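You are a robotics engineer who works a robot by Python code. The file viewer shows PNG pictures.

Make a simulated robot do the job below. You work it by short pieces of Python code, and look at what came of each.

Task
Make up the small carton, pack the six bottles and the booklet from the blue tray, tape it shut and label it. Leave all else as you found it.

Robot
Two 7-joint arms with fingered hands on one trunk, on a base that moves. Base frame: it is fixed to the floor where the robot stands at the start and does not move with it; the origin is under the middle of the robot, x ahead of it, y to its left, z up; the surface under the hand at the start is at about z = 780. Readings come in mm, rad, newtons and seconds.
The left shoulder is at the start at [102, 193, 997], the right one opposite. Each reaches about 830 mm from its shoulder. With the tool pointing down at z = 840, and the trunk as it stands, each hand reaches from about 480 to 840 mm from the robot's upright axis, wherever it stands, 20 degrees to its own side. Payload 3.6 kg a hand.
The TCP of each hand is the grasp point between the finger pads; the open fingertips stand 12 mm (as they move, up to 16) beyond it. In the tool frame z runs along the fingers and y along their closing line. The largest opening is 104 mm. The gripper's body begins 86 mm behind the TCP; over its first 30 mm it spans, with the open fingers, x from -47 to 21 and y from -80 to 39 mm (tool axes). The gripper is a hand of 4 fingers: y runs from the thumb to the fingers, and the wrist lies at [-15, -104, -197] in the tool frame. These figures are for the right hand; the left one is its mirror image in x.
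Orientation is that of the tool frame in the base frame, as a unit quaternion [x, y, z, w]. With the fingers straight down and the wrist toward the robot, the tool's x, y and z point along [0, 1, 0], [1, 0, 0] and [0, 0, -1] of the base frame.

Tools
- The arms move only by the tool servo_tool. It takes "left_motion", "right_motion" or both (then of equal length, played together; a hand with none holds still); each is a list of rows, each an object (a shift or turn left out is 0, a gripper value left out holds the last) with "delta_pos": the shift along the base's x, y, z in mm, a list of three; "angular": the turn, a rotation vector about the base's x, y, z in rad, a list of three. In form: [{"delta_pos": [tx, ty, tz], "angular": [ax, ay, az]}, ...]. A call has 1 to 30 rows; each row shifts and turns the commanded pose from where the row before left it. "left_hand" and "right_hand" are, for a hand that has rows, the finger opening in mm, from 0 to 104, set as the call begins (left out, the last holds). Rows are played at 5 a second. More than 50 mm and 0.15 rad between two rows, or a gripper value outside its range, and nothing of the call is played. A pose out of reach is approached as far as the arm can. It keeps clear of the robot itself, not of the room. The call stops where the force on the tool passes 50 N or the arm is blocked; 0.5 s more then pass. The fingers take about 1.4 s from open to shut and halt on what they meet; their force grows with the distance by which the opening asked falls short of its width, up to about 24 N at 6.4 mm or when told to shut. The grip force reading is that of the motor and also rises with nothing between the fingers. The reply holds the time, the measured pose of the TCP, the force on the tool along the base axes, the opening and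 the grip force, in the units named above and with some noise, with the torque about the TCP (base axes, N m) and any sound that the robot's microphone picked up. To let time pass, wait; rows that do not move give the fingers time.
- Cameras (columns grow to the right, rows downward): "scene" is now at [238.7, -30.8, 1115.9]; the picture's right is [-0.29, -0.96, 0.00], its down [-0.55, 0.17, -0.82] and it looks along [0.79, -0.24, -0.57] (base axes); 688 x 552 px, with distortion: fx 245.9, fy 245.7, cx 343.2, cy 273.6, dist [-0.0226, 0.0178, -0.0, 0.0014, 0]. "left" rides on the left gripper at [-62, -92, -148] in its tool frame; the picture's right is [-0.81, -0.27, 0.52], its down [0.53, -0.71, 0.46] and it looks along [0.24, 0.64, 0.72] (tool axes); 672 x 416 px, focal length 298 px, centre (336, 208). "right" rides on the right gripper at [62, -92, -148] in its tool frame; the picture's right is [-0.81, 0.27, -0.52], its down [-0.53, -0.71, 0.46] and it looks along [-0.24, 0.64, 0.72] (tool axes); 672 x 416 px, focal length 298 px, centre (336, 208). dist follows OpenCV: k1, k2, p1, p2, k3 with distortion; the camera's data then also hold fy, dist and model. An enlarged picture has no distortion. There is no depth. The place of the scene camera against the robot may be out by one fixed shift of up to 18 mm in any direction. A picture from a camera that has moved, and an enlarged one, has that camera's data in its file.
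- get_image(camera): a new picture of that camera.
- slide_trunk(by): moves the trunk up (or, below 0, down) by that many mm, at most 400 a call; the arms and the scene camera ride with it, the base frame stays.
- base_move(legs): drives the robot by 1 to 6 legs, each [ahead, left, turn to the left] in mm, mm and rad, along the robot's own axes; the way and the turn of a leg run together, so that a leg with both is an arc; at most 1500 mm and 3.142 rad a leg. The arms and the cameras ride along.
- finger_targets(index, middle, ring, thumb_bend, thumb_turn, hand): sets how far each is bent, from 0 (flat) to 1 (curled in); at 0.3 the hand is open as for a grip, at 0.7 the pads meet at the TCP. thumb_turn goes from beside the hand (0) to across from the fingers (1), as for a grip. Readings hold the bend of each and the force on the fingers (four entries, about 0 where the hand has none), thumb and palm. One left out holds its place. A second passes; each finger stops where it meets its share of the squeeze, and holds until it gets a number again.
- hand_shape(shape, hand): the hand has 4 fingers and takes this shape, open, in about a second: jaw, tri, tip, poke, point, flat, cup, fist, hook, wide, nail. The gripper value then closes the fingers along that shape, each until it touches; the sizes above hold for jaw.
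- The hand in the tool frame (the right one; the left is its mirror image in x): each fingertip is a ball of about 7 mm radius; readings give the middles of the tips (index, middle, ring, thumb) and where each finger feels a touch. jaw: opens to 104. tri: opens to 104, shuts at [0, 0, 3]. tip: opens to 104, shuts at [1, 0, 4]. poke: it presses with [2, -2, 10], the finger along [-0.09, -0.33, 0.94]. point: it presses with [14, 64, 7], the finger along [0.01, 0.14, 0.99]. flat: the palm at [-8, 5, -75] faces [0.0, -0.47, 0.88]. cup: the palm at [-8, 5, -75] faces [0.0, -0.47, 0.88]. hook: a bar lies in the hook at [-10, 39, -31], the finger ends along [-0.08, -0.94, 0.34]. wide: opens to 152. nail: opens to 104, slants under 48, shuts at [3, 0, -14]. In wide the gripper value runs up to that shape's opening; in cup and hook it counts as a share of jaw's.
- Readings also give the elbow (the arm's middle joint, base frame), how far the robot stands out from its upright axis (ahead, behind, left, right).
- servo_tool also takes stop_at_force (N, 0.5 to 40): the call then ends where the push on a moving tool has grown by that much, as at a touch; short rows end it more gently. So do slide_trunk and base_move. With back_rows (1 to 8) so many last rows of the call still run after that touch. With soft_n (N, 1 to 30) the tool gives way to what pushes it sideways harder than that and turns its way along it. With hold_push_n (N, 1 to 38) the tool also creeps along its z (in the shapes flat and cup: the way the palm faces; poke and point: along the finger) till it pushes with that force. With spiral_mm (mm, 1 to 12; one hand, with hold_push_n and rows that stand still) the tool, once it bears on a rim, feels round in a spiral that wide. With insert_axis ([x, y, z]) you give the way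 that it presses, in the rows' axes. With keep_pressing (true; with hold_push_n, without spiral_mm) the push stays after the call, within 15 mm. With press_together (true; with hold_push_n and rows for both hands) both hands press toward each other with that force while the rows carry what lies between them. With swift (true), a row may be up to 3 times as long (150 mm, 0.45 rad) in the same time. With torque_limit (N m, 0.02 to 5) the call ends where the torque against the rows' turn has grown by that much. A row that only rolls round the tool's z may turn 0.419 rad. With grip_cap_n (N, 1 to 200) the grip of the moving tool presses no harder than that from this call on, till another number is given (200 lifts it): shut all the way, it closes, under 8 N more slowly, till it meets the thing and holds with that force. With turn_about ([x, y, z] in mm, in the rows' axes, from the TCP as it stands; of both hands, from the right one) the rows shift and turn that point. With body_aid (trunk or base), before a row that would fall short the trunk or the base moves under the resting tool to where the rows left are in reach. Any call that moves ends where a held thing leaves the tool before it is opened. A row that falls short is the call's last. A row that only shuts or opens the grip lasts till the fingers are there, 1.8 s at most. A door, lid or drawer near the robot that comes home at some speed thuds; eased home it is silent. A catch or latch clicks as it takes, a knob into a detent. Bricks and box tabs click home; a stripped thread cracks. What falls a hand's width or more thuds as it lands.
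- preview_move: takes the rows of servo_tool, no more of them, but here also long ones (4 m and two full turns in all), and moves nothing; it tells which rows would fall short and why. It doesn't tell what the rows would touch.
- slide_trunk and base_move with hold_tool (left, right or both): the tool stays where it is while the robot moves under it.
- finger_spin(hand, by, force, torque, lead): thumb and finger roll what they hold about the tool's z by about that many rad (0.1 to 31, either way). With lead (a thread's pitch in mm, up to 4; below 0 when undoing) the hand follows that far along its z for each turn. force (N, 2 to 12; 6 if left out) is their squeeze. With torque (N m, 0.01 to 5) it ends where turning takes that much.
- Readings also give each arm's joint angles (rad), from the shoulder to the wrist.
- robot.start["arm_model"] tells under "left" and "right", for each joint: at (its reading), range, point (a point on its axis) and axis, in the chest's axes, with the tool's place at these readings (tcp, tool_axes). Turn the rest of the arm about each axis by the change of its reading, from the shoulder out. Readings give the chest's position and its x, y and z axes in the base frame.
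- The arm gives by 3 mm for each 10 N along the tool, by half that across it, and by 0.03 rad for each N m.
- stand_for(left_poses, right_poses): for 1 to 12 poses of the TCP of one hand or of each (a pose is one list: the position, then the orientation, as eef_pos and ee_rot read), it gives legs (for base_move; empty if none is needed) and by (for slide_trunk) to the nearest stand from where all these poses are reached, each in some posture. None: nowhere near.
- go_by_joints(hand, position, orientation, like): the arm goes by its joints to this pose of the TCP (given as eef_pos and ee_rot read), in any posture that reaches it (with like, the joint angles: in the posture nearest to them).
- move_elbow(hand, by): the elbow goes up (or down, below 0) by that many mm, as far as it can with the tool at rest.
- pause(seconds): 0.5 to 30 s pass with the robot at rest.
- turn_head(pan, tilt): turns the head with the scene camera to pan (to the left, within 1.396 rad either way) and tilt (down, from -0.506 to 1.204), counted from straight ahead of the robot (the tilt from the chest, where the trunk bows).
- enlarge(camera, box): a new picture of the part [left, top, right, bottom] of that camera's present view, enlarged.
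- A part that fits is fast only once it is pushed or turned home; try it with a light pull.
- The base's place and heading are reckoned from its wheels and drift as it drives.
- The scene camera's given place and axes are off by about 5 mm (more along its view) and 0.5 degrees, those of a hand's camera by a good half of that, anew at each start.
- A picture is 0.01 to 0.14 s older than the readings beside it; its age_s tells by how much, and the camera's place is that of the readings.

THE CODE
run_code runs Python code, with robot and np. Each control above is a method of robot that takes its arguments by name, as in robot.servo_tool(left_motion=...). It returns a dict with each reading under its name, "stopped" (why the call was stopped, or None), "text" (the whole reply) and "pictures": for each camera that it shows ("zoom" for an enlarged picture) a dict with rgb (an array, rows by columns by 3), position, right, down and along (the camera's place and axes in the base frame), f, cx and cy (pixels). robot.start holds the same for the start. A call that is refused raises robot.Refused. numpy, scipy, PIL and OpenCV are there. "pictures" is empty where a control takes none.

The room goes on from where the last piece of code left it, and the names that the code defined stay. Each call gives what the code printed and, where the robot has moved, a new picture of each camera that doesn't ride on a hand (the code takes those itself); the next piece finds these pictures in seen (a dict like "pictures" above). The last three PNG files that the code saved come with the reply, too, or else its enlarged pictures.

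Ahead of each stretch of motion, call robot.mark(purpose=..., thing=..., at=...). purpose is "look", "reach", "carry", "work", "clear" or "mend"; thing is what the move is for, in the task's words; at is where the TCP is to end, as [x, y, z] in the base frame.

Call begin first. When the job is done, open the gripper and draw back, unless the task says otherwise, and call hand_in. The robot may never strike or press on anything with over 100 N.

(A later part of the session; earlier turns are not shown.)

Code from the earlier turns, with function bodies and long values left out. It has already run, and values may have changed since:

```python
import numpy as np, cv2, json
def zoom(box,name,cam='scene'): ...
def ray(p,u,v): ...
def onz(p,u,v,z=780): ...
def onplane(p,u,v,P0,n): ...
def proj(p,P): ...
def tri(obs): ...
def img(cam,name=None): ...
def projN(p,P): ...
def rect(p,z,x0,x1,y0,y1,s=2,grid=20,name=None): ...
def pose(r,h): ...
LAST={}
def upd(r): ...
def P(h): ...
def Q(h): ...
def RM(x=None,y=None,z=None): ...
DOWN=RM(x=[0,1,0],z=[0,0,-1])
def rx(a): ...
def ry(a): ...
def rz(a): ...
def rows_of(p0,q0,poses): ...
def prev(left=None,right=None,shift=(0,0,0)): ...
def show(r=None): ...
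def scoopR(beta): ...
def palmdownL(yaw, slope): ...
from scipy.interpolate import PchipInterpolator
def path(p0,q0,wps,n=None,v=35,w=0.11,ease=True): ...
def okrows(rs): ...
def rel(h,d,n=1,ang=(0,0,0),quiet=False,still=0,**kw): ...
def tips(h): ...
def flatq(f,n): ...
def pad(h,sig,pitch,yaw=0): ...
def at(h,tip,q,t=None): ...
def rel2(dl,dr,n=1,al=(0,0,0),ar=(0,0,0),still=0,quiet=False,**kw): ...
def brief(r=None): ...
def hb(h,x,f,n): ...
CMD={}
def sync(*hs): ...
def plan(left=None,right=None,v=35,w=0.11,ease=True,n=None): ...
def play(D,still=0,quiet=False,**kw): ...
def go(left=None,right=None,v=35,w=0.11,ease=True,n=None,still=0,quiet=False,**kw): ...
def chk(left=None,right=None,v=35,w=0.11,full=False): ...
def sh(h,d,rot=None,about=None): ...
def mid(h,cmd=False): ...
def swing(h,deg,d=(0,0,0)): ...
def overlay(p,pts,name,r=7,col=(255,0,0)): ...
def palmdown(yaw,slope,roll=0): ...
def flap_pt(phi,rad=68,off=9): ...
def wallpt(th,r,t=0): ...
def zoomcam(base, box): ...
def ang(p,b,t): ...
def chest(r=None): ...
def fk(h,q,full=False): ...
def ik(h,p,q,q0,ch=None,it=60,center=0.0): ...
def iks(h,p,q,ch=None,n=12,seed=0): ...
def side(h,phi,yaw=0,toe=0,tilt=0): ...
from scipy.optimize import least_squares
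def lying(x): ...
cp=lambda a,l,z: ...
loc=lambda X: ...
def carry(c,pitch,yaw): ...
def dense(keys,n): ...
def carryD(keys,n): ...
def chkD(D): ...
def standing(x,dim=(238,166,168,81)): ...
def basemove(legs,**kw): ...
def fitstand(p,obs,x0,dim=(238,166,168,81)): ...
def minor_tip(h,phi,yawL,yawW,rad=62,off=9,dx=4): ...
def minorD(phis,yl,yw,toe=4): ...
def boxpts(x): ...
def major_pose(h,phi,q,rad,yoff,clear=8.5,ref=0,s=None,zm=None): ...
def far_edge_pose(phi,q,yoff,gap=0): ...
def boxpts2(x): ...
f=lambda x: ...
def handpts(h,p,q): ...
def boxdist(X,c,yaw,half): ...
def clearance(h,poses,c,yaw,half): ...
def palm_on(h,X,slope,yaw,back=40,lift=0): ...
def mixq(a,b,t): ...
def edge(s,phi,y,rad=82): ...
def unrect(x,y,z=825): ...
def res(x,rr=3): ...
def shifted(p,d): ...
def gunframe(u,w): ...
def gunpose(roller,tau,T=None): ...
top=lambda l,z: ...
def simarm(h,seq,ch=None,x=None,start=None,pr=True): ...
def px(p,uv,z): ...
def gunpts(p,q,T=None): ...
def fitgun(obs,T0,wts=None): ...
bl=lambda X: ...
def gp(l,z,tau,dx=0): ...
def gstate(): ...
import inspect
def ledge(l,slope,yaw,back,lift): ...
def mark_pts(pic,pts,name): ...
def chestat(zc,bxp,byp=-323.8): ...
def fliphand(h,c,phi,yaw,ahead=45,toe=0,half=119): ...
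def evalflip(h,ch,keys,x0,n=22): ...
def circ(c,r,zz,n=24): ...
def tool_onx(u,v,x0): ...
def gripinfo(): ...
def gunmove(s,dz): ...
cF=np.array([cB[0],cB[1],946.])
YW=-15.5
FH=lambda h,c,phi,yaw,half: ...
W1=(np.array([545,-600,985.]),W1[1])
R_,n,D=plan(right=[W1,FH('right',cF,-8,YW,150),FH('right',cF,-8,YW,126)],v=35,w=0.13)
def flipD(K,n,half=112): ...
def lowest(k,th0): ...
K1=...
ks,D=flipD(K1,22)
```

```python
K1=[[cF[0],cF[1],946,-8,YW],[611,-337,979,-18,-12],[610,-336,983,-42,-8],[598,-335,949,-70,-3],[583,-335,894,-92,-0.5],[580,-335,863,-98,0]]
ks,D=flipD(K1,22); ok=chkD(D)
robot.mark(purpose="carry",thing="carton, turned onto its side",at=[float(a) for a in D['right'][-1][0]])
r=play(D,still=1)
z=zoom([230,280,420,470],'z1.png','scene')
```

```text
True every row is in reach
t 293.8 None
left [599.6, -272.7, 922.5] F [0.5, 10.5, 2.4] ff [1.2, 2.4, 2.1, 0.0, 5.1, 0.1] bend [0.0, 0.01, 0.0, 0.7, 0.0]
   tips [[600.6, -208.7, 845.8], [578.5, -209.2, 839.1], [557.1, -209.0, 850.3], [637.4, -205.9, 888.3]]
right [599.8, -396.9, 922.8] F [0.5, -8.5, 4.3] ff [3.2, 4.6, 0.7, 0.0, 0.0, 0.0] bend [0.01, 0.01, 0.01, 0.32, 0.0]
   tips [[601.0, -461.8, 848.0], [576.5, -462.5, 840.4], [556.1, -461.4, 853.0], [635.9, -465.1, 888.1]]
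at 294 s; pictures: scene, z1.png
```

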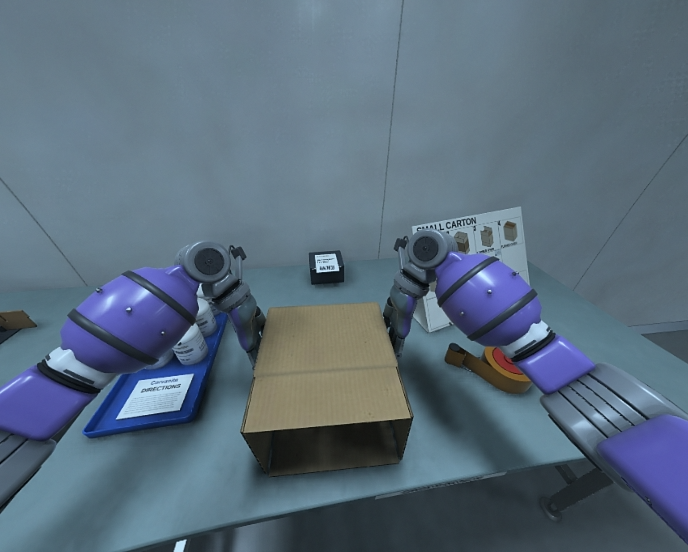

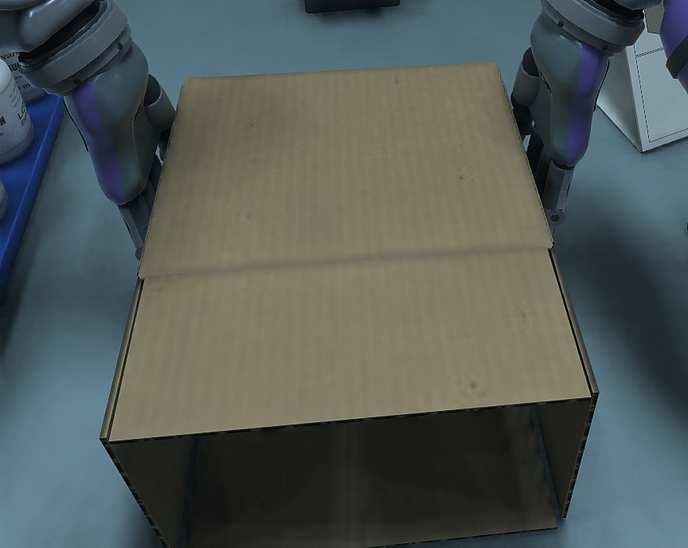

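```python
cs=[onz(z,u,v,947) for u,v in[(184,78),(496,63),(140,278),(552,247),(110,441),(590,399)]]; print(np.round(cs,1))
c2=np.array([580,-335,864.])
Kr=[[580,-335,864,-98,0,112],[580,-335,866,-95,0,137],[580,-335,868,-53,0,141],[580,-335,866,-11,0,137],[580,-335,864,-8,0,124]]
s_=np.array([0,0.14,0.5,0.86,1]); f_=PchipInterpolator(s_,np.array(Kr,float))
ks=[f_(t) for t in np.linspace(0,1,18)[1:]]
D={h:[FH(h,k[:3],k[3],k[4],k[5]) for k in ks] for h in('left','right')}
ok=chkD(D)
print([round(min(X[2]-r_ for X,r_ in handpts('left',*d))) for d in D['left']])
print(clearance('left',D['left'],[540,-335,863],0,[125,120,83]))
K2=[[580,-335,864,-8,0],[584,-335,892,-18,0],[588,-335,914,-45,0],[586,-335,906,-75,0],[581,-335,880,-94,0],[580,-335,864.5,-98,0]]
ks2,D2=flipD(K2,18); print([round(lowest(k,90)) for k in ks2])
for h in('left','right'): simarm(h,D[h][3::6]+[D[h][-1]]+D2[h][3::6])
```

```text
[[ 672.1 -214.2  947. ]
 [ 664.9 -456.2  947. ]
 [ 503.1 -214.   947. ]
 [ 498.8 -453.3  947. ]
 [ 418.2 -216.6  947. ]
 [ 413.4 -447.8  947. ]]
True every row is in reach
[832, 833, 833, 833, 834, 835, 837, 835, 834, 833, 833, 833, 833, 833, 833, 833, 832]
[5, 15, 17, 18, 19, 20, 20, 20, 20, 20, 20, 19, 18, 17, 16, 10, 3]
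[785, 790, 794, 796, 798, 798, 798, 796, 795, 796, 798, 797, 795, 792, 789, 786, 783, 782]
[ 589. -251.  930.] [ 1.38  0.69 -0.86  1.65  1.43 -1.48  2.31] 0.0 [ 339.   49. 1047.] 0.53 wrist [ 568. -117. 1107.]
[ 540. -249.  918.] [ 0.74  0.91 -0.68  2.24  0.54 -0.84  2.38] 0.0 [206. 102. 995.] 0.28 wrist [ 397. -115. 1024.]
[ 519. -259.  885.] [ 0.23  0.54 -0.39  2.06  0.03 -0.18  2.  ] 0.0 [ 90.  18. 915.] 0.46 wrist [ 341. -125.  897.]
[ 519. -266.  884.] [ 0.23  0.51 -0.39  2.04  0.04 -0.17  1.95] 0.0 [ 88.   9. 910.] 0.47 wrist [ 341. -132.  894.]
[ 528. -278.  923.] [ 0.33  0.53 -0.39  2.23  0.22 -0.58  1.95] 0.0 [118.  15. 911.] 0.29 wrist [ 354. -144.  965.]
[ 575. -278.  971.] [ 1.09  0.53 -0.48  1.99  1.01 -1.61  2.31] 0.0 [310.  12. 979.] 0.39 wrist [ 499. -144. 1133.]
[ 599. -278.  931.] [ 1.46  0.55 -0.89  1.46  1.48 -1.6   2.34] 0.0 [ 369.   12. 1051.] 0.41 wrist [ 606. -144. 1110.]
[ 589. -419.  930.] [ 1.3   0.68 -0.74  1.64  1.39 -1.56  2.26] 0.0 [ 330. -699. 1033.] 0.45 wrist [ 568. -553. 1107.]
[ 540. -420.  918.] [ 0.67  0.92 -0.58  2.23  0.62 -0.82  2.29] 0.0 [ 191. -757.  996.] 0.29 wrist [ 396. -555. 1024.]
[ 519. -411.  885.] [ 0.21  0.58 -0.35  2.05  0.15 -0.15  1.92] 0.0 [  86. -681.  922.] 0.46 wrist [ 341. -545.  897.]
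[ 519. -404.  884.] [ 0.21  0.55 -0.36  2.04  0.16 -0.14  1.88] 0.0 [  85. -672.  918.] 0.47 wrist [ 341. -538.  894.]
[ 528. -392.  923.] [ 0.31  0.56 -0.34  2.22  0.31 -0.55  1.9 ] 0.0 [ 111. -676.  917.] 0.29 wrist [ 354. -526.  965.]
[ 575. -392.  972.] [ 1.09  0.58 -0.47  1.98  1.06 -1.59  2.28] 0.0 [ 303. -679.  985.] 0.42 wrist [ 499. -526. 1133.]
[ 599. -392.  932.] [ 1.46  0.59 -0.89  1.46  1.51 -1.6   2.3 ] 0.0 [ 363. -674. 1055.] 0.41 wrist [ 606. -526. 1110.]
at 294 s; pictures: scene
```

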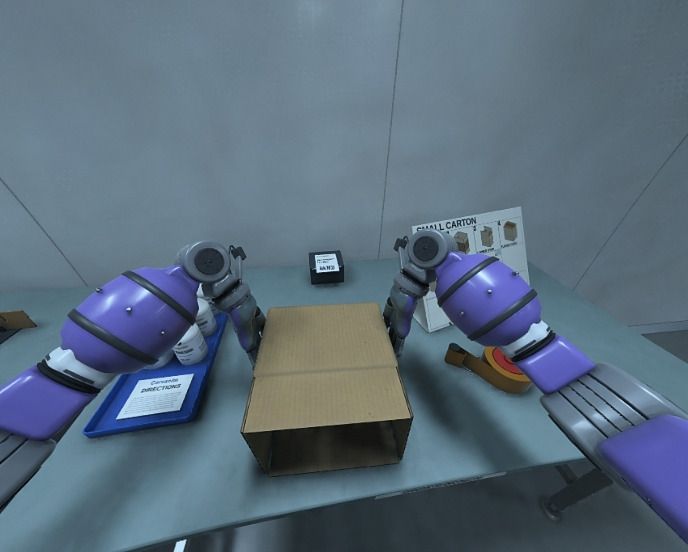

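```python
Kr=[[580,-335,864,-98,0,112],[580,-335,866,-95,0,137],[582,-335,868,-53,0,141],[584,-335,866,-11,-1,137],[584,-335,865,-8,-1,124]]
f_=PchipInterpolator(s_,np.array(Kr,float)); ks=[f_(t) for t in np.linspace(0,1,18)[1:]]+[np.array([584,-335,865,-8,-1,h_]) for h_ in(117,112)]
D={h:[FH(h,k[:3],k[3],k[4],k[5]) for k in ks] for h in('left','right')}
robot.mark(purpose="reach",thing="carton, new hold for the second quarter turn",at=[float(a) for a in D['right'][-1][0]])
r=play(D,still=1)
```

```text
t 298.3 None
left [523.5, -272.5, 885.3] F [0.1, 9.0, 1.0] ff [5.8, 0.9, 0.2, 0.1, 3.3, 0.0] bend [0.0, 0.0, 0.0, 0.32, 0.0]
   tips [[601.5, -208.7, 885.7], [609.7, -209.1, 861.5], [595.9, -208.8, 841.7], [559.6, -204.8, 921.1]]
right [522.8, -394.4, 884.1] F [0.1, -9.4, 0.8] ff [1.5, 1.6, 2.2, 0.0, 4.5, 0.0] bend [0.0, 0.0, 0.0, 0.32, 0.0]
   tips [[598.4, -462.1, 886.0], [606.5, -463.1, 861.9], [594.6, -463.1, 841.8], [557.5, -462.1, 921.1]]
at 298 s; pictures: scene
```

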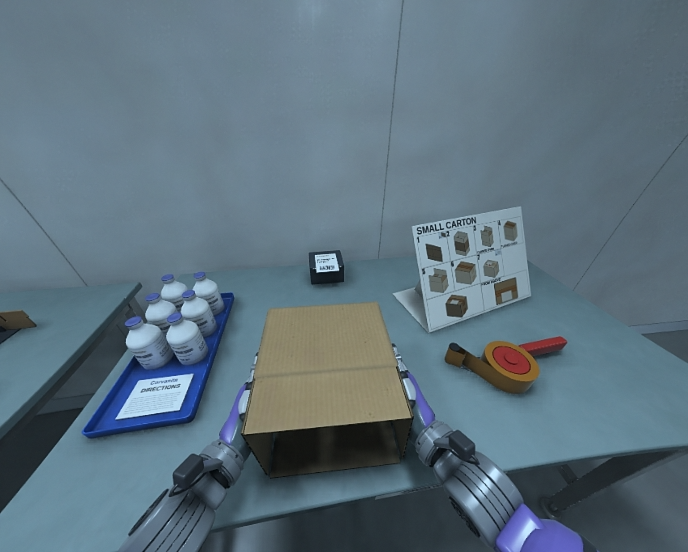

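```python
zt=zoom([110,262,240,380],'zt.png','scene'); zb=zoom([70,350,230,450],'zb.png','scene'); zc_=zoom([405,200,540,340],'zc.png','scene')
```

```text
at 298 s; pictures: zt.png, zb.png, zc.png
```

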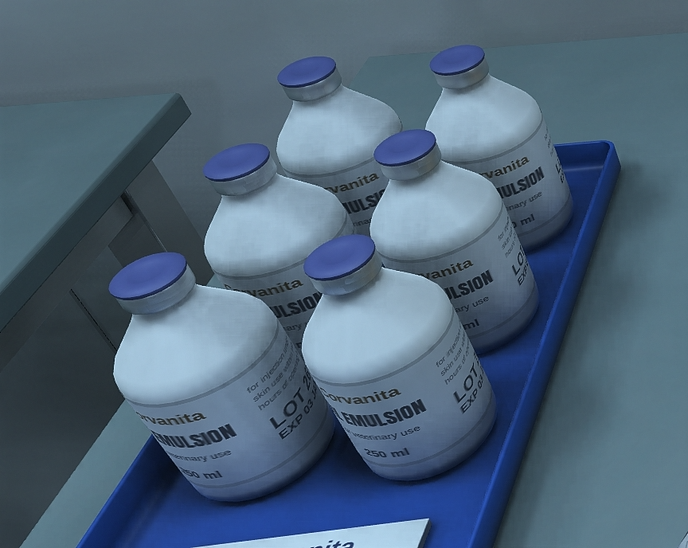

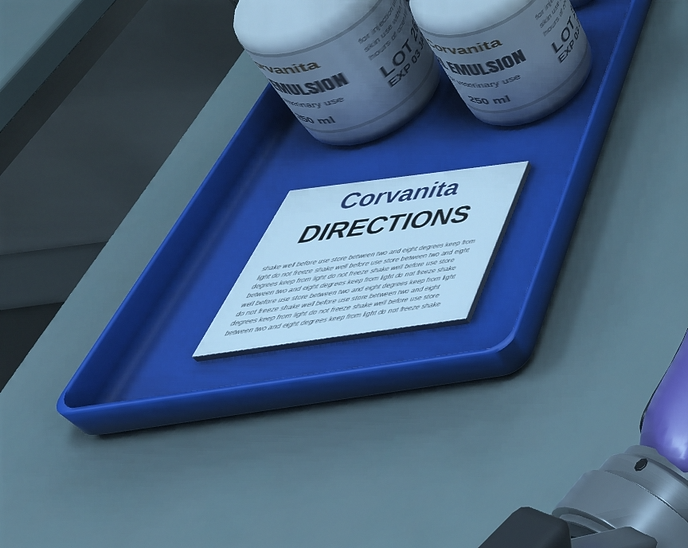

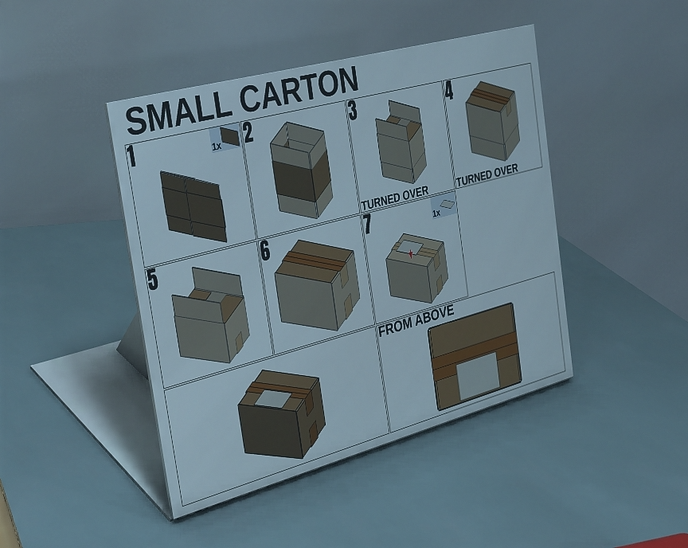

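```python
def rayd(pic,u,v):
    d=ray(pic,u,v); d=d[1] if isinstance(d,tuple) else d
    return np.array(pic['position'],float),np.array(d)/np.linalg.norm(d)
def sil(pic,u,v,c):
    o,d=rayd(pic,u,v); n=np.array([-d[1],d[0]]);n/=np.linalg.norm(n); return abs((np.array(c[:2])-o[:2])@n)
def fb(x):
    H,R=x[:2]; out=[]
    for cap,sides,bots in[((339,257),[(304,355),(345,443),(457,303),(494,405)],[(410,480),(450,473),(380,474)]),((148,275),[(114,378),(172,472),(282,310)],[(240,502),(280,493),(205,495)]),((405,147),[(370,232),(505,208),(538,305)],[(490,351)])]:
        c=onz(zt,*cap,H)
        out+=[sil(zt,u,v,c)-R for u,v in sides]+[np.linalg.norm(onz(zt,u,v,786)[:2]-c[:2])-(R-1.5) for u,v in bots]
    return out
s=least_squares(fb,[930,34]); print(s.x,s.fun.round(1))
HB_=s.x[0]
caps=[(339,257),(148,275),(405,147),(236,162),(457,59),(306,71)]
BOT=[onz(zt,u,v,HB_) for u,v in caps]; print(np.round(BOT,1))
c=BOT[0]; print('cap r',sil(zt,304,272,c),sil(zt,374,243,c),sil(zt,382,265,c),sil(zt,312,288,c))
for zz in(786,788,790): print(zz,[onz(zb,u,v,zz)[:2].round(1) for u,v in[(289,190),(528,161),(468,318),(193,356)]])
print('rim',[onz(zb,u,v,800).round(1) for u,v in[(58,404),(510,345),(648,0),(270,75)]],onz(zt,613,141,800))
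```

```text
[920.67  33.05] [-1.8  2.6  2.7 -2.3 -2.   1.2 -1.1 -1.1  3.   3.7 -0.7  1.8 -0.2 -1.2 -0.  -3.6 -0.9]
[[688.4   2.4 920.7]
 [685.   87.3 920.7]
 [773.5   5.9 920.7]
 [769.4  91.  920.7]
 [859.    9.9 920.7]
 [855.   95.2 920.7]]
cap r 14.867390018694781 15.162667059710436 13.94862468976032 15.258068461339425
786 [array([629.5, 105.6]), array([634.4, -15.1]), array([549.3, -20.1]), array([544.1, 101. ])]
788 [array([628. , 103.9]), array([633. , -16.4]), array([548.1, -21.3]), array([543. ,  99.3])]
790 [array([626.6, 102.3]), array([631.5, -17.6]), array([547. , -22.5]), array([541.9,  97.6])]
rim [array([520.9, 135.5, 800. ]), array([526.6, -53.3, 800. ]), array([732.7, -53.3, 800. ]), array([697.2, 147.1, 800. ])] [925.36 -34.96 800.  ]
at 298 s; pictures: none, as the robot has not moved
```

```python
def seqeval(h,ch,seq,x0,center=0.6):
    x=np.array(x0,float);worst=0;mg=9;pp,qq=seq[0]
    x,e,el,m=ik(h,pp,qq,x,ch,center=center,it=60);worst=e;mg=m;ms=[m]
    for p_,q_ in seq[1:]:
        m1=9
        for a,b in path(pp,qq,[(p_,q_)],v=70,w=0.3,ease=False):
            x,e,el,m=ik(h,a,b,x,ch,center=center,it=12);worst=max(worst,e);m1=min(m1,m)
        pp,qq=p_,q_;ms.append(m1)
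    return round(float(worst),1),np.round(ms,2).tolist()
x0=[1.2,0.8,-1.0,1.3,1.3,-1.2,0.5]
qa=rz(-15)*DOWN; qb=rz(-90)*DOWN
for zc in(1312,1250,1196):
  for bxp,byp in[(130,-200),(170,-200),(170,-270),(130,-130)]:
    ch=chestat(zc,bxp,byp)
    for X in(580,):
        seq=[(np.array([855,95,912.]),qa),(np.array([835,80,1070.]),qa),(np.array([X+33,-280,1180.]),qb),(np.array([X-38,-392,1180.]),qb),(np.array([X-38,-392,917.]),qb),(np.array([X+33,-300,917.]),qb)]
        print(zc,bxp,byp,X,seqeval('left',ch,seq,x0))
```

```text
1312 130 -200 580 (170.7, [0.52, 0.52, 0.58, 0.43, 0.38, 0.45])
1312 170 -200 580 (78.4, [0.0, 0.17, 0.71, 0.47, 0.44, 0.53])
1312 170 -270 580 (1777.8, [0.0, 0.0, 0.0, 0.0, 0.0, 0.0])
1312 130 -130 580 (154.9, [0.48, 0.25, 0.42, 0.19, 0.09, 0.18])
1250 130 -200 580 (70.1, [0.53, 0.22, 0.64, 0.44, 0.46, 0.55])
1250 170 -200 580 (0.0, [0.56, 0.8, 0.66, 0.47, 0.5, 0.61])
1250 170 -270 580 (30.6, [0.46, 0.51, 0.62, 0.69, 0.68, 0.82])
1250 130 -130 580 (46.0, [0.49, 0.39, 0.45, 0.21, 0.22, 0.33])
1196 130 -200 580 (0.0, [0.49, 0.69, 0.59, 0.44, 0.48, 0.61])
1196 170 -200 580 (0.0, [0.95, 0.73, 0.63, 0.47, 0.5, 0.65])
1196 170 -270 580 (0.0, [0.73, 0.73, 0.59, 0.67, 0.59, 0.66])
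1196 130 -130 580 (0.0, [0.69, 0.76, 0.46, 0.21, 0.25, 0.39])
at 298 s; pictures: none, as the robot has not moved
```

```python
K2=[[584,-335,865,-8,-1],[586,-335,893,-18,-1],[589,-335,915,-45,0],[587,-335,907,-75,0],[583,-335,881,-94,0],[582,-335,867,-98,0]]
ks2,D2=flipD(K2,20); ok=chkD(D2)
robot.mark(purpose="carry",thing="carton, stood upright on its taped bottom",at=[float(a) for a in D2['right'][-1][0]])
r=play(D2,still=1)
z=zoom([230,230,420,440],'z1.png','scene')
```

```text
True every row is in reach
t 303.0 None
left [602.6, -273.4, 926.9] F [-0.1, 9.7, -0.3] ff [4.2, 2.4, 0.7, 0.0, 2.1, 0.1] bend [0.0, 0.0, 0.0, 0.7, 0.0]
   tips [[603.0, -207.9, 850.2], [578.8, -208.4, 842.0], [558.9, -207.7, 855.5], [638.0, -205.8, 890.9]]
right [601.0, -397.1, 927.0] F [-0.7, -9.0, -1.5] ff [1.4, 3.6, 3.5, 0.0, 1.0, 0.0] bend [0.0, 0.0, 0.0, 0.7, 0.0]
   tips [[602.6, -461.8, 851.5], [578.4, -462.0, 842.8], [558.8, -462.2, 855.1], [636.3, -464.3, 893.0]]
at 303 s; pictures: scene, z1.png
```

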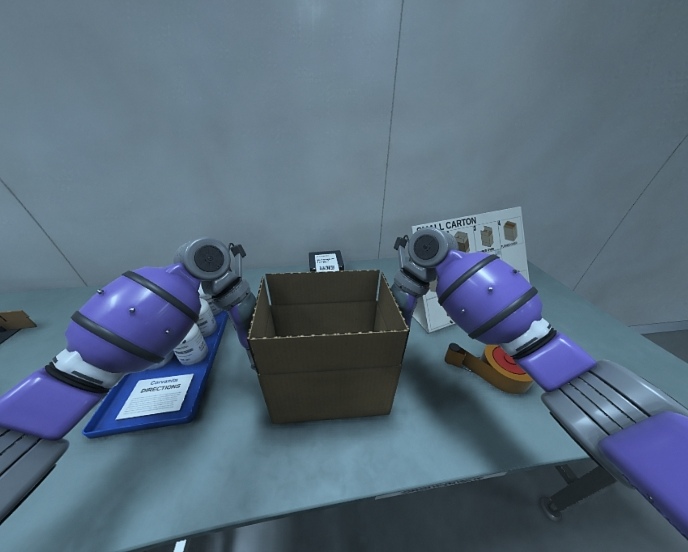

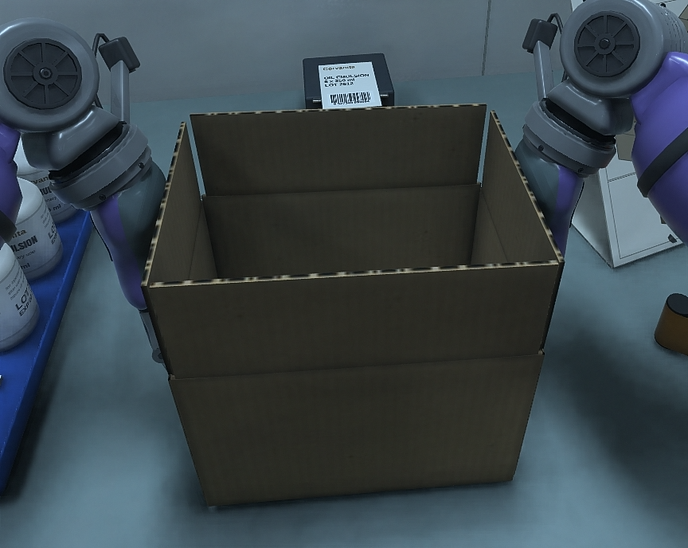

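```python
cU=np.array([582,-335,863.5])
Ld=FH('left',cU,-98,0,112);Rd=FH('right',cU,-98,0,112)
L1=FH('left',cU+[0,0,5],-98,0,145);R1=FH('right',cU+[0,0,5],-98,0,145)
qa=rz(-15)*DOWN; BS=np.array([90,85,0.])
Lt=(np.array([712,-5,1010.])-BS,qa)
L2=(np.array([605,-150,1030.]),mixq(L1[1],qa,0.35))
Rt=(np.array([505,-590,1010.]),side('right',-70,0,3))
R_,n,D=plan(left=[L1,L2,Lt],right=[R1,((R1[0]+Rt[0])/2,mixq(R1[1],Rt[1],0.5)),Rt],v=30,w=0.13)
print(n,clearance('left',D['left'],[582,-335,904],0,[86,122,125]),clearance('right',D['right'],[582,-335,904],0,[86,122,125]))
print(clearance('left',D['left'],[772,48,850],0,[120,80,72]),clearance('right',D['right'],[580,-730,812],0,[75,130,33]))
print(clearance('right',[(Rt[0]+BS*t,Rt[1]) for t in(0,0.5,1)],[582,-335,904],0,[86,122,125]))
chkD(D)
```

```text
19 [5, 32, 50, 64, 74, 84, 90, 92, 93, 94, 94, 94, 92, 89, 86, 81, 75, 69, 65] [-4, 10, 23, 34, 45, 56, 66, 77, 87, 97, 108, 118, 129, 140, 150, 161, 171, 182, 187]
[134, 117, 100, 93, 72, 57, 55, 54, 55, 60, 66, 72, 79, 86, 93, 99, 106, 112, 115] [130, 117, 104, 93, 82, 71, 62, 54, 47, 41, 38, 37, 40, 45, 50, 56, 62, 67, 70]
[187, 145, 102]
True every row is in reach
at 303 s; pictures: scene
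```

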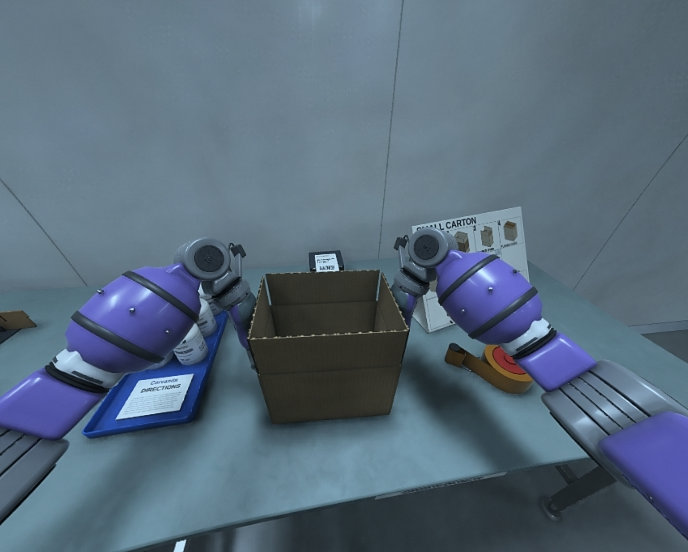

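```python
robot.mark(purpose="clear",thing="carton",at=[float(a) for a in Lt[0]])
D0={h:[FH(h,cU+[0,0,dz],-98,0,hf) for dz,hf in[(1.5,112),(0,112),(0,117),(0,126)]] for h in('left','right')}
Rm=((R1[0]+Rt[0])/2+[0,0,25],mixq(R1[1],Rt[1],0.5))
D={'left':D0['left']+path(*D0['left'][-1],[L1,L2,Lt],n=18,v=30,w=0.13),'right':D0['right']+path(*D0['right'][-1],[R1,Rm,Rt],n=18,v=30,w=0.13)}
if chkD(D): pass
r=play(D,quiet=True)
r=upd(robot.hand_shape(shape='jaw',hand='left'))
zbox=zoom([230,245,420,440],'z1.png','scene'); pl=img('left','l.png'); ps1=img('scene','s.png')
```

```text
True every row is in reach
at 309 s; pictures: scene, z1.png, l.png, s.png
```

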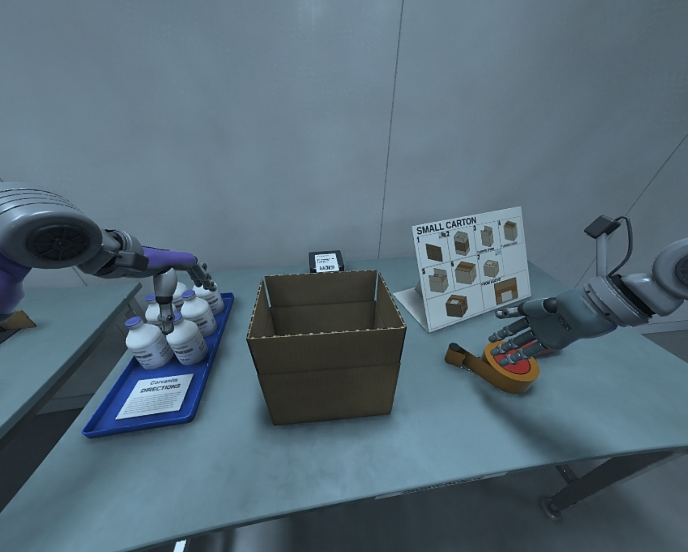

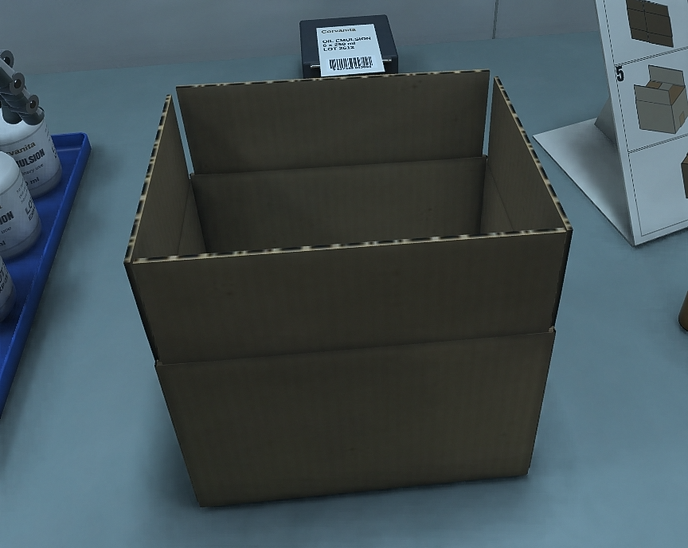

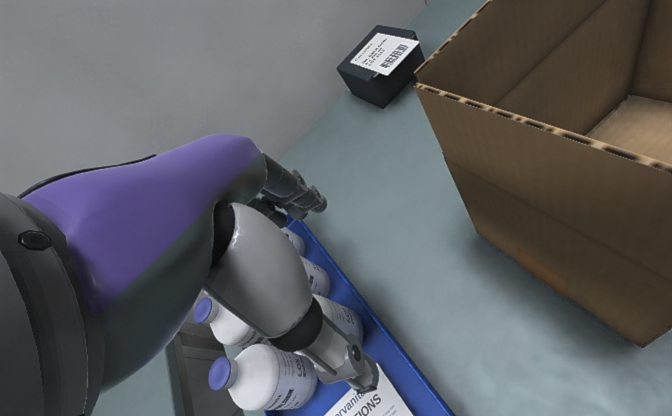

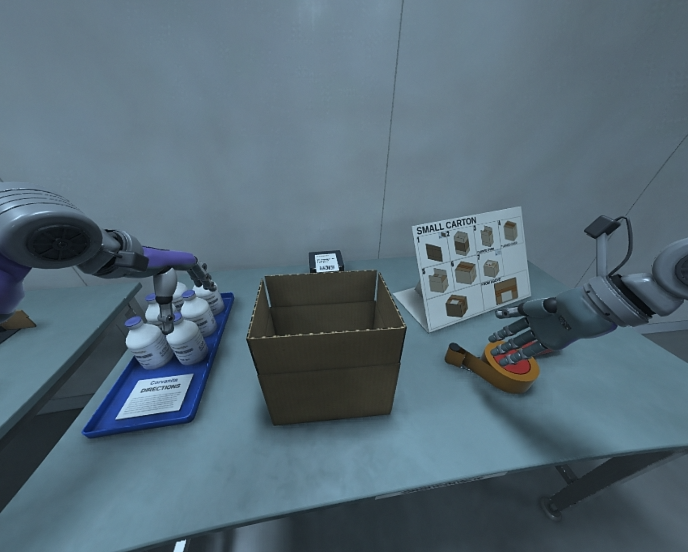

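```python
robot.mark(purpose="reach",thing="first bottle",at=[712,-5,1010])
r=basemove([[90,85,0]]); print(r['text'][:200])
r=upd(robot.finger_targets(hand='left',index=0.78,middle=0.78,ring=0.72,thumb_bend=0.3,thumb_turn=1.0))
def tipsT(h): return np.array([Q(h).inv().apply(np.array(t)-P(h)) for t in tips(h)])
print(tipsT('left').round(1),LAST['left_bend'],P('left'),CMD['left'][0])
pl=img('left','l.png'); zbox=zoom([240,240,500,500],'z1.png','scene')
```

```text
base [ 148.2 -241.1    0. ] None
t: 311.1
left_eef_pos: [710.5, -4.3, 1009.7]
left_ee_rot: [0.792, 0.611, 0.0, 0.001]
left_contact_force: [-0.3, 0.2, -0.3]
left_wrist_torque: [0.0, -0.01, -0.01]
left_finger_gap: 102.7
left_grasp_forc
[[ -7.2  13.8   6.4]
 [ 10.7  17.1  -0.9]
 [ 27.9  15.6   0. ]
 [  0.  -60.2   2.3]] [0.6, 0.66, 0.64, 0.33, 0.97] [ 712.1   -4.2 1009.5] [ 708.22   -4.5  1010.  ]
at 312 s; pictures: scene, l.png, z1.png
```

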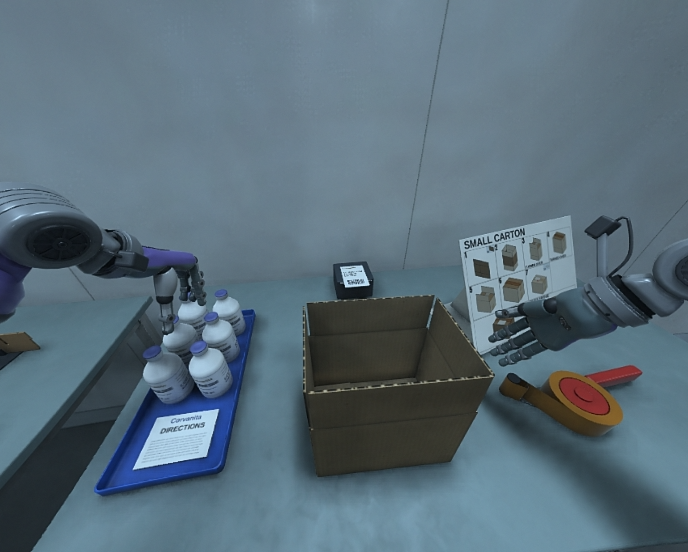

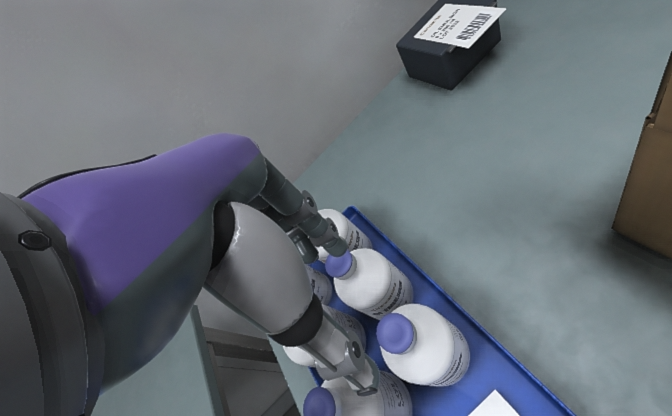

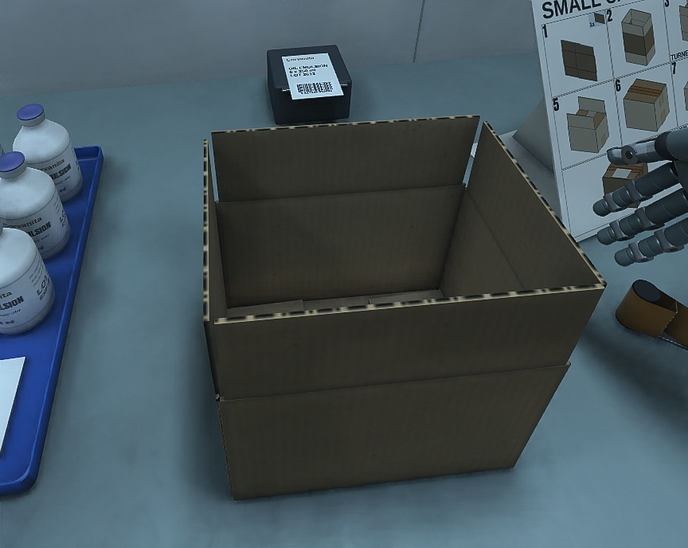

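```python
r=upd(robot.pause(seconds=0.5)); sync(); print(tipsT('left').round(1),LAST['left_bend'],P('left'),LAST['robot x, y, heading'],LAST['chest position'])
zt=zoom([130,275,260,415],'zt.png','scene'); zl=zoom([270,200,500,416],'zl.png','left')
```

```text
[[ -7.1  12.2   7.1]
 [ 10.2   1.1  -6.5]
 [ 27.4   3.   -3.8]
 [  0.  -60.2   2.3]] [0.61, 0.75, 0.72, 0.33, 0.97] [ 712.1   -4.2 1009.5] [148.7, -240.7, 0.002] [199.6, -237.2, 1196.0]
at 313 s; pictures: scene, zt.png, zl.png
```

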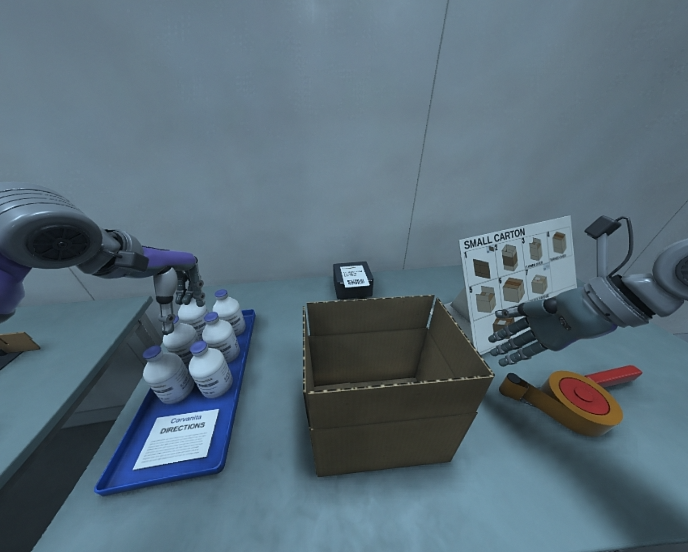

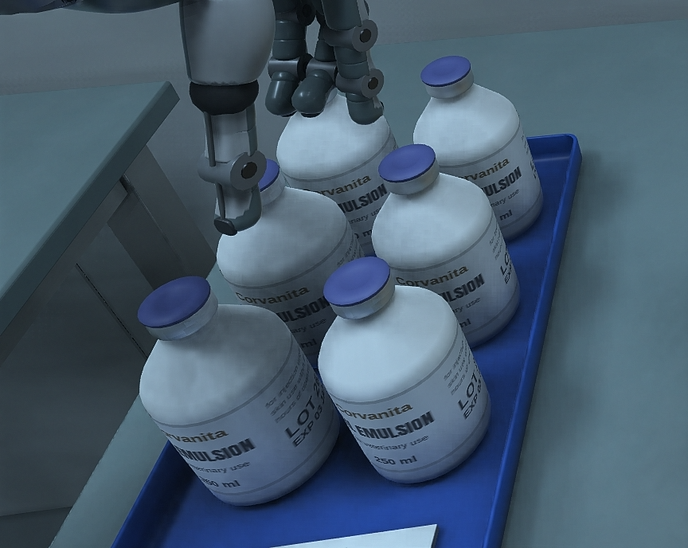

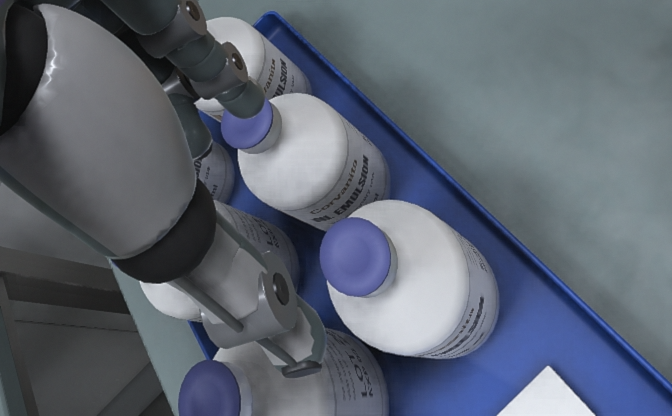

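```python
def bluecaps(pic,minA=150):
    import cv2
    a=pic['rgb'].astype(float); R,G_,B=a[...,0],a[...,1],a[...,2]
    m=((B-G_>22)&(R>0.72*G_)&(B>1.3*G_)&(R<1.15*G_)).astype(np.uint8)
    m=cv2.morphologyEx(m,cv2.MORPH_OPEN,np.ones((3,3),np.uint8))
    out=[]
    for c in cv2.findContours(m,cv2.RETR_EXTERNAL,cv2.CHAIN_APPROX_NONE)[0]:
        if cv2.contourArea(c)>minA:
            (u,v),(a1,a2),an=cv2.fitEllipse(c); out.append((round(u,1),round(v,1),round(a1),round(a2),round(cv2.contourArea(c)/(np.pi*a1*a2/4),2)))
    return out
print(bluecaps(zt));print(bluecaps(zl))
for a,b in[((357,281),(355,256)),((407,162),(245,124)),((174,300),(209,393))]:
    print(tri([(zt,*a),(zl,*b)]))
zbox=zoom([290,280,510,490],'z1.png','scene')
```

```text
[(263.7, 479.5, 37, 90, 0.91), (425.1, 464.2, 23, 87, 0.75), (173.0, 300.8, 38, 78, 1.0), (355.6, 280.1, 40, 71, 1.0), (268.4, 172.8, 14, 32, 0.82), (405.5, 162.0, 32, 58, 1.0), (444.8, 69.8, 26, 51, 1.0)]
[(208.8, 391.5, 60, 64, 0.92), (347.5, 261.4, 73, 100, 0.94), (246.9, 197.6, 29, 66, 0.62), (243.2, 126.1, 41, 64, 0.8), (1094.8, 618.3, 318, 1245, 0.09)]
(array([697.69,  13.17, 907.99]), [2.5, 2.5])
(array([794.6 ,  22.45, 898.99]), [2.8, 2.8])
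(array([695.35, 101.56, 908.73]), [2.2, 2.2])
at 313 s; pictures: z1.png
```

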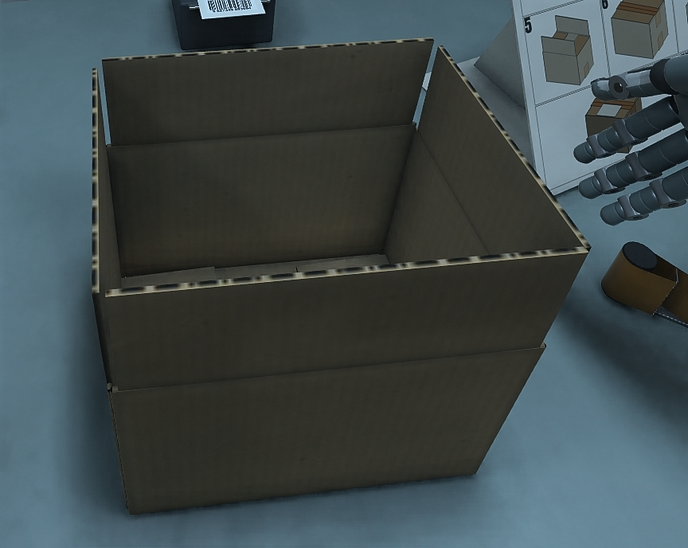

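```python
for H in(905,912,920): print(H,onz(zl,355,256,H).round(1),onz(zt,355.6,280.1,H).round(1))
def overcap(c,zz,yaw):
    q=rz(yaw)*DOWN; return (np.array([c[0],c[1],zz])-q.apply([1.5,0,0]),q)
c1=onz(zl,355,256,914)
robot.mark(purpose="reach",thing="first bottle",at=[float(c1[0]),float(c1[1]),908.])
r=go(left=[overcap(c1,950,-15)],v=15,left_hand=54,still=1,quiet=True)
print(tipsT('left').round(1),LAST['left_finger_gap'],P('left'))
zl2=zoom([270,200,500,416],'zl.png','left'); print(bluecaps(zl2))
```

```text
905 [697.1  15.8 905. ] [702.7  14.2 905. ]
912 [694.6  14.2 912. ] [696.6   9.6 912. ]
920 [691.8  12.5 920. ] [689.6   4.5 920. ]
[[ -5.8  33.    3.3]
 [ 11.3  34.7   4.3]
 [ 27.3  35.1   0.8]
 [ -0.4 -35.6   4.1]] 53.9 [693.4  11.9 951.4]
[(125.8, 328.9, 65, 95, 1.0), (228.4, 152.5, 23, 28, 0.93), (204.2, 137.3, 27, 30, 0.75), (292.9, 155.6, 75, 87, 1.0), (147.0, 128.8, 316, 1032, 0.15), (282.1, 13.2, 15, 52, 0.77)]
at 315 s; pictures: scene, zl.png
```

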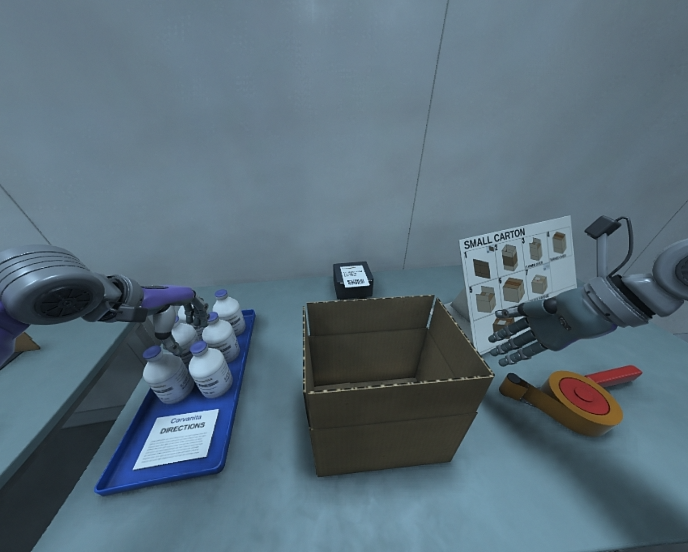

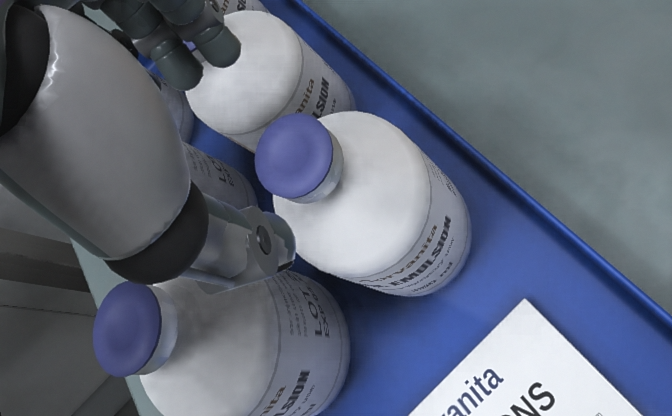

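```python
print(tri([(zl,355.5,256),(zl2,292.9,155.6)]),tri([(zl,208.8,392),(zl2,125.8,328.9)]))
print([proj(zl2,np.array(t)).round(0) for t in tips('left')])
def botmodel(c,H,R=33.5,z0=783):
    return circ(c,15,H-1,16)+circ(c,R,z0+2,24)+circ(c,R,H-45,24)
c1=tri([(zl,355.5,256),(zl2,292.9,155.6)])[0]
mark_pts(zl2,botmodel(c1,c1[2])+[np.array(t) for t in tips('left')],'zl.png')
zt2=zoom([130,275,260,415],'zt.png','scene'); mark_pts(zt2,botmodel(c1,c1[2])+[np.array(t) for t in tips('left')],'zt.png')
```

```text
(array([690.66,  11.43, 922.73]), [0.3, 0.3]) (array([694.2 , 104.5 , 909.61]), [1.3, 1.3])
[array([238.,  43.]), array([200.,  65.]), array([160.,  82.]), array([289., 235.])]
at 315 s; pictures: zl.png, zt.png
```

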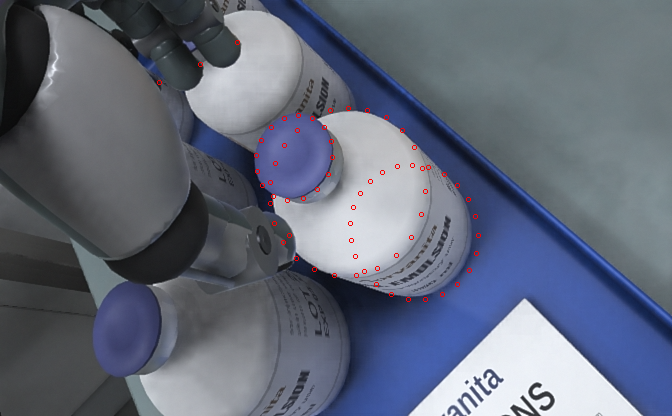

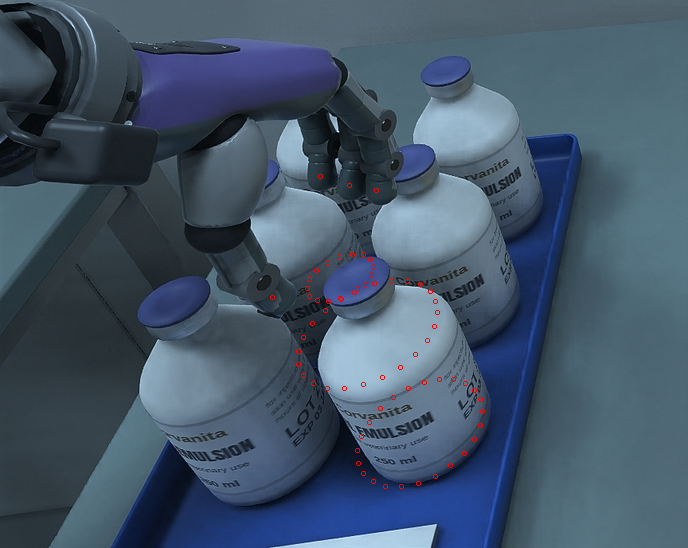

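```python
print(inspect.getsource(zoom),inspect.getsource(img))
def lfix(pic):
    pic=dict(pic); pic['position']=np.array(pic['position'],float)+5.3*np.array(pic['right'])-1.3*np.array(pic['down']); return pic
zlc,zl2c=lfix(zl),lfix(zl2)
print(tri([(zlc,355.5,256),(zl2c,292.9,155.6)]),tri([(zlc,355.5,256),(zl2c,292.9,155.6),(zt,355.6,280.1)]))
print(tri([(zl2c,125.8,328.9),(zt,173,300.8)]))
HC=919
print(onz(zl2c,292.9,155.6,HC),onz(zt,355.6,280.1,HC),onz(zl2c,125.8,328.9,HC),onz(zt,173,300.8,HC))
c1=onz(zl2c,292.9,155.6,HC); mark_pts(zl2c,botmodel(c1,HC)+[np.array(t) for t in tips('left')],'zl.png')
for nm,uv in[('MR',(405.5,162)),('FR',(444.8,69.8))]: print(nm,onz(zt,*uv,HC))
# box
top4=[onz(zbox,u,v,1029) for u,v in[(106,293),(586,250),(433,40),(102,59),(95,291),(95,69),(440,46),(590,248)]]; print(np.round(top4,1))
print(np.round([onz(zbox,u,v,946) for u,v in[(109,390),(545,345),(415,123),(108,145)]],1),np.round([onz(zbox,u,v,780) for u,v in[(129,514),(476,474)]],1))
```

```text
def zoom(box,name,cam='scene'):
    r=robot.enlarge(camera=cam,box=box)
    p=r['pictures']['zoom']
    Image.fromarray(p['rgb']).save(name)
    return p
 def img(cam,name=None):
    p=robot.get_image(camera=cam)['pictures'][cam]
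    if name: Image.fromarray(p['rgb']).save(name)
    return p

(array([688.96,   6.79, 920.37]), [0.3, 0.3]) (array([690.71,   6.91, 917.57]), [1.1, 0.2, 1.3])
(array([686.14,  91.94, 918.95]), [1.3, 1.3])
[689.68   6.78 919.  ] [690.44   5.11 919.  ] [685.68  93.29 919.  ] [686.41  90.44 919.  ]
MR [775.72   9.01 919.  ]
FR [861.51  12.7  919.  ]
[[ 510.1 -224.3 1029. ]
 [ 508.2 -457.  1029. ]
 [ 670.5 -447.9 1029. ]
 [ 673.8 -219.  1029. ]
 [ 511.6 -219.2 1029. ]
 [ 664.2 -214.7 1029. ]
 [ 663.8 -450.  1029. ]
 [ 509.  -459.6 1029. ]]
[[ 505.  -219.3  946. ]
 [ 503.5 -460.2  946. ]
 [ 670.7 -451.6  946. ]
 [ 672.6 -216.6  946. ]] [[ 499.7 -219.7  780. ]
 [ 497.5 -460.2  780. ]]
at 315 s; pictures: zl.png
```

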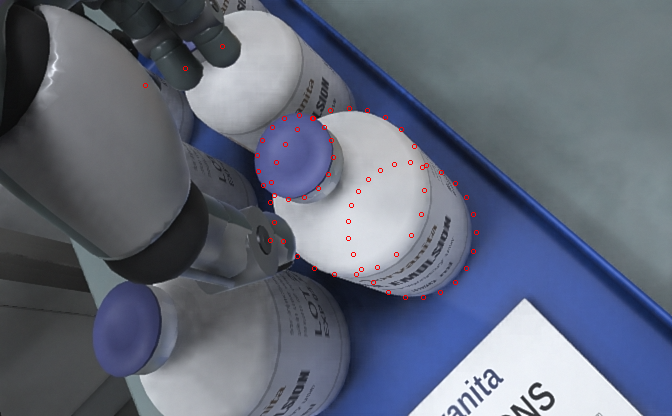

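```python
CAP={'NR':(690,6.3),'NL':(686,92),'MR':(775.5,10),'ML':(771.5,95.5),'FR':(861,13.5),'FL':(857,99)}
ZG=914.5
g=overcap(CAP['NR'],ZG,-15)
robot.mark(purpose="reach",thing="first bottle",at=[float(a) for a in g[0]])
r=go(left=[(g[0]+[0,0,18],g[1]),g],v=12,quiet=True)
r=go(left=[g],n=1,still=4,left_hand=0,quiet=True)
def linfo():
    print('P',P('left'),'F',LAST['left_contact_force'],'T',LAST['left_wrist_torque'],'ff',LAST['left_finger forces'],'gap',LAST['left_finger_gap'],'\n tips',tipsT('left').round(0).tolist(),'touch',r.get('left_touch'))
linfo(); zl=lfix(zoom([270,170,500,386],'zl.png','left')); zt=zoom([130,285,260,415],'zt.png','scene')
```

```text
P [690.    6.5 914.4] F [-0.1, -0.7, 0.8] T [-0.04, 0.0, 0.01] ff [11.3, 5.9, 0.1, 0.1, 15.9, 0.0] gap 21.1 
 tips [[-7.0, 19.0, 4.0], [11.0, 16.0, 2.0], [27.0, 12.0, 1.0], [0.0, -18.0, 3.0]] touch [[-5.0, 15.4, 3.6], [7.7, 12.0, 3.2], None, [-1.0, -13.6, 3.3]]
at 319 s; pictures: scene, zl.png, zt.png
```

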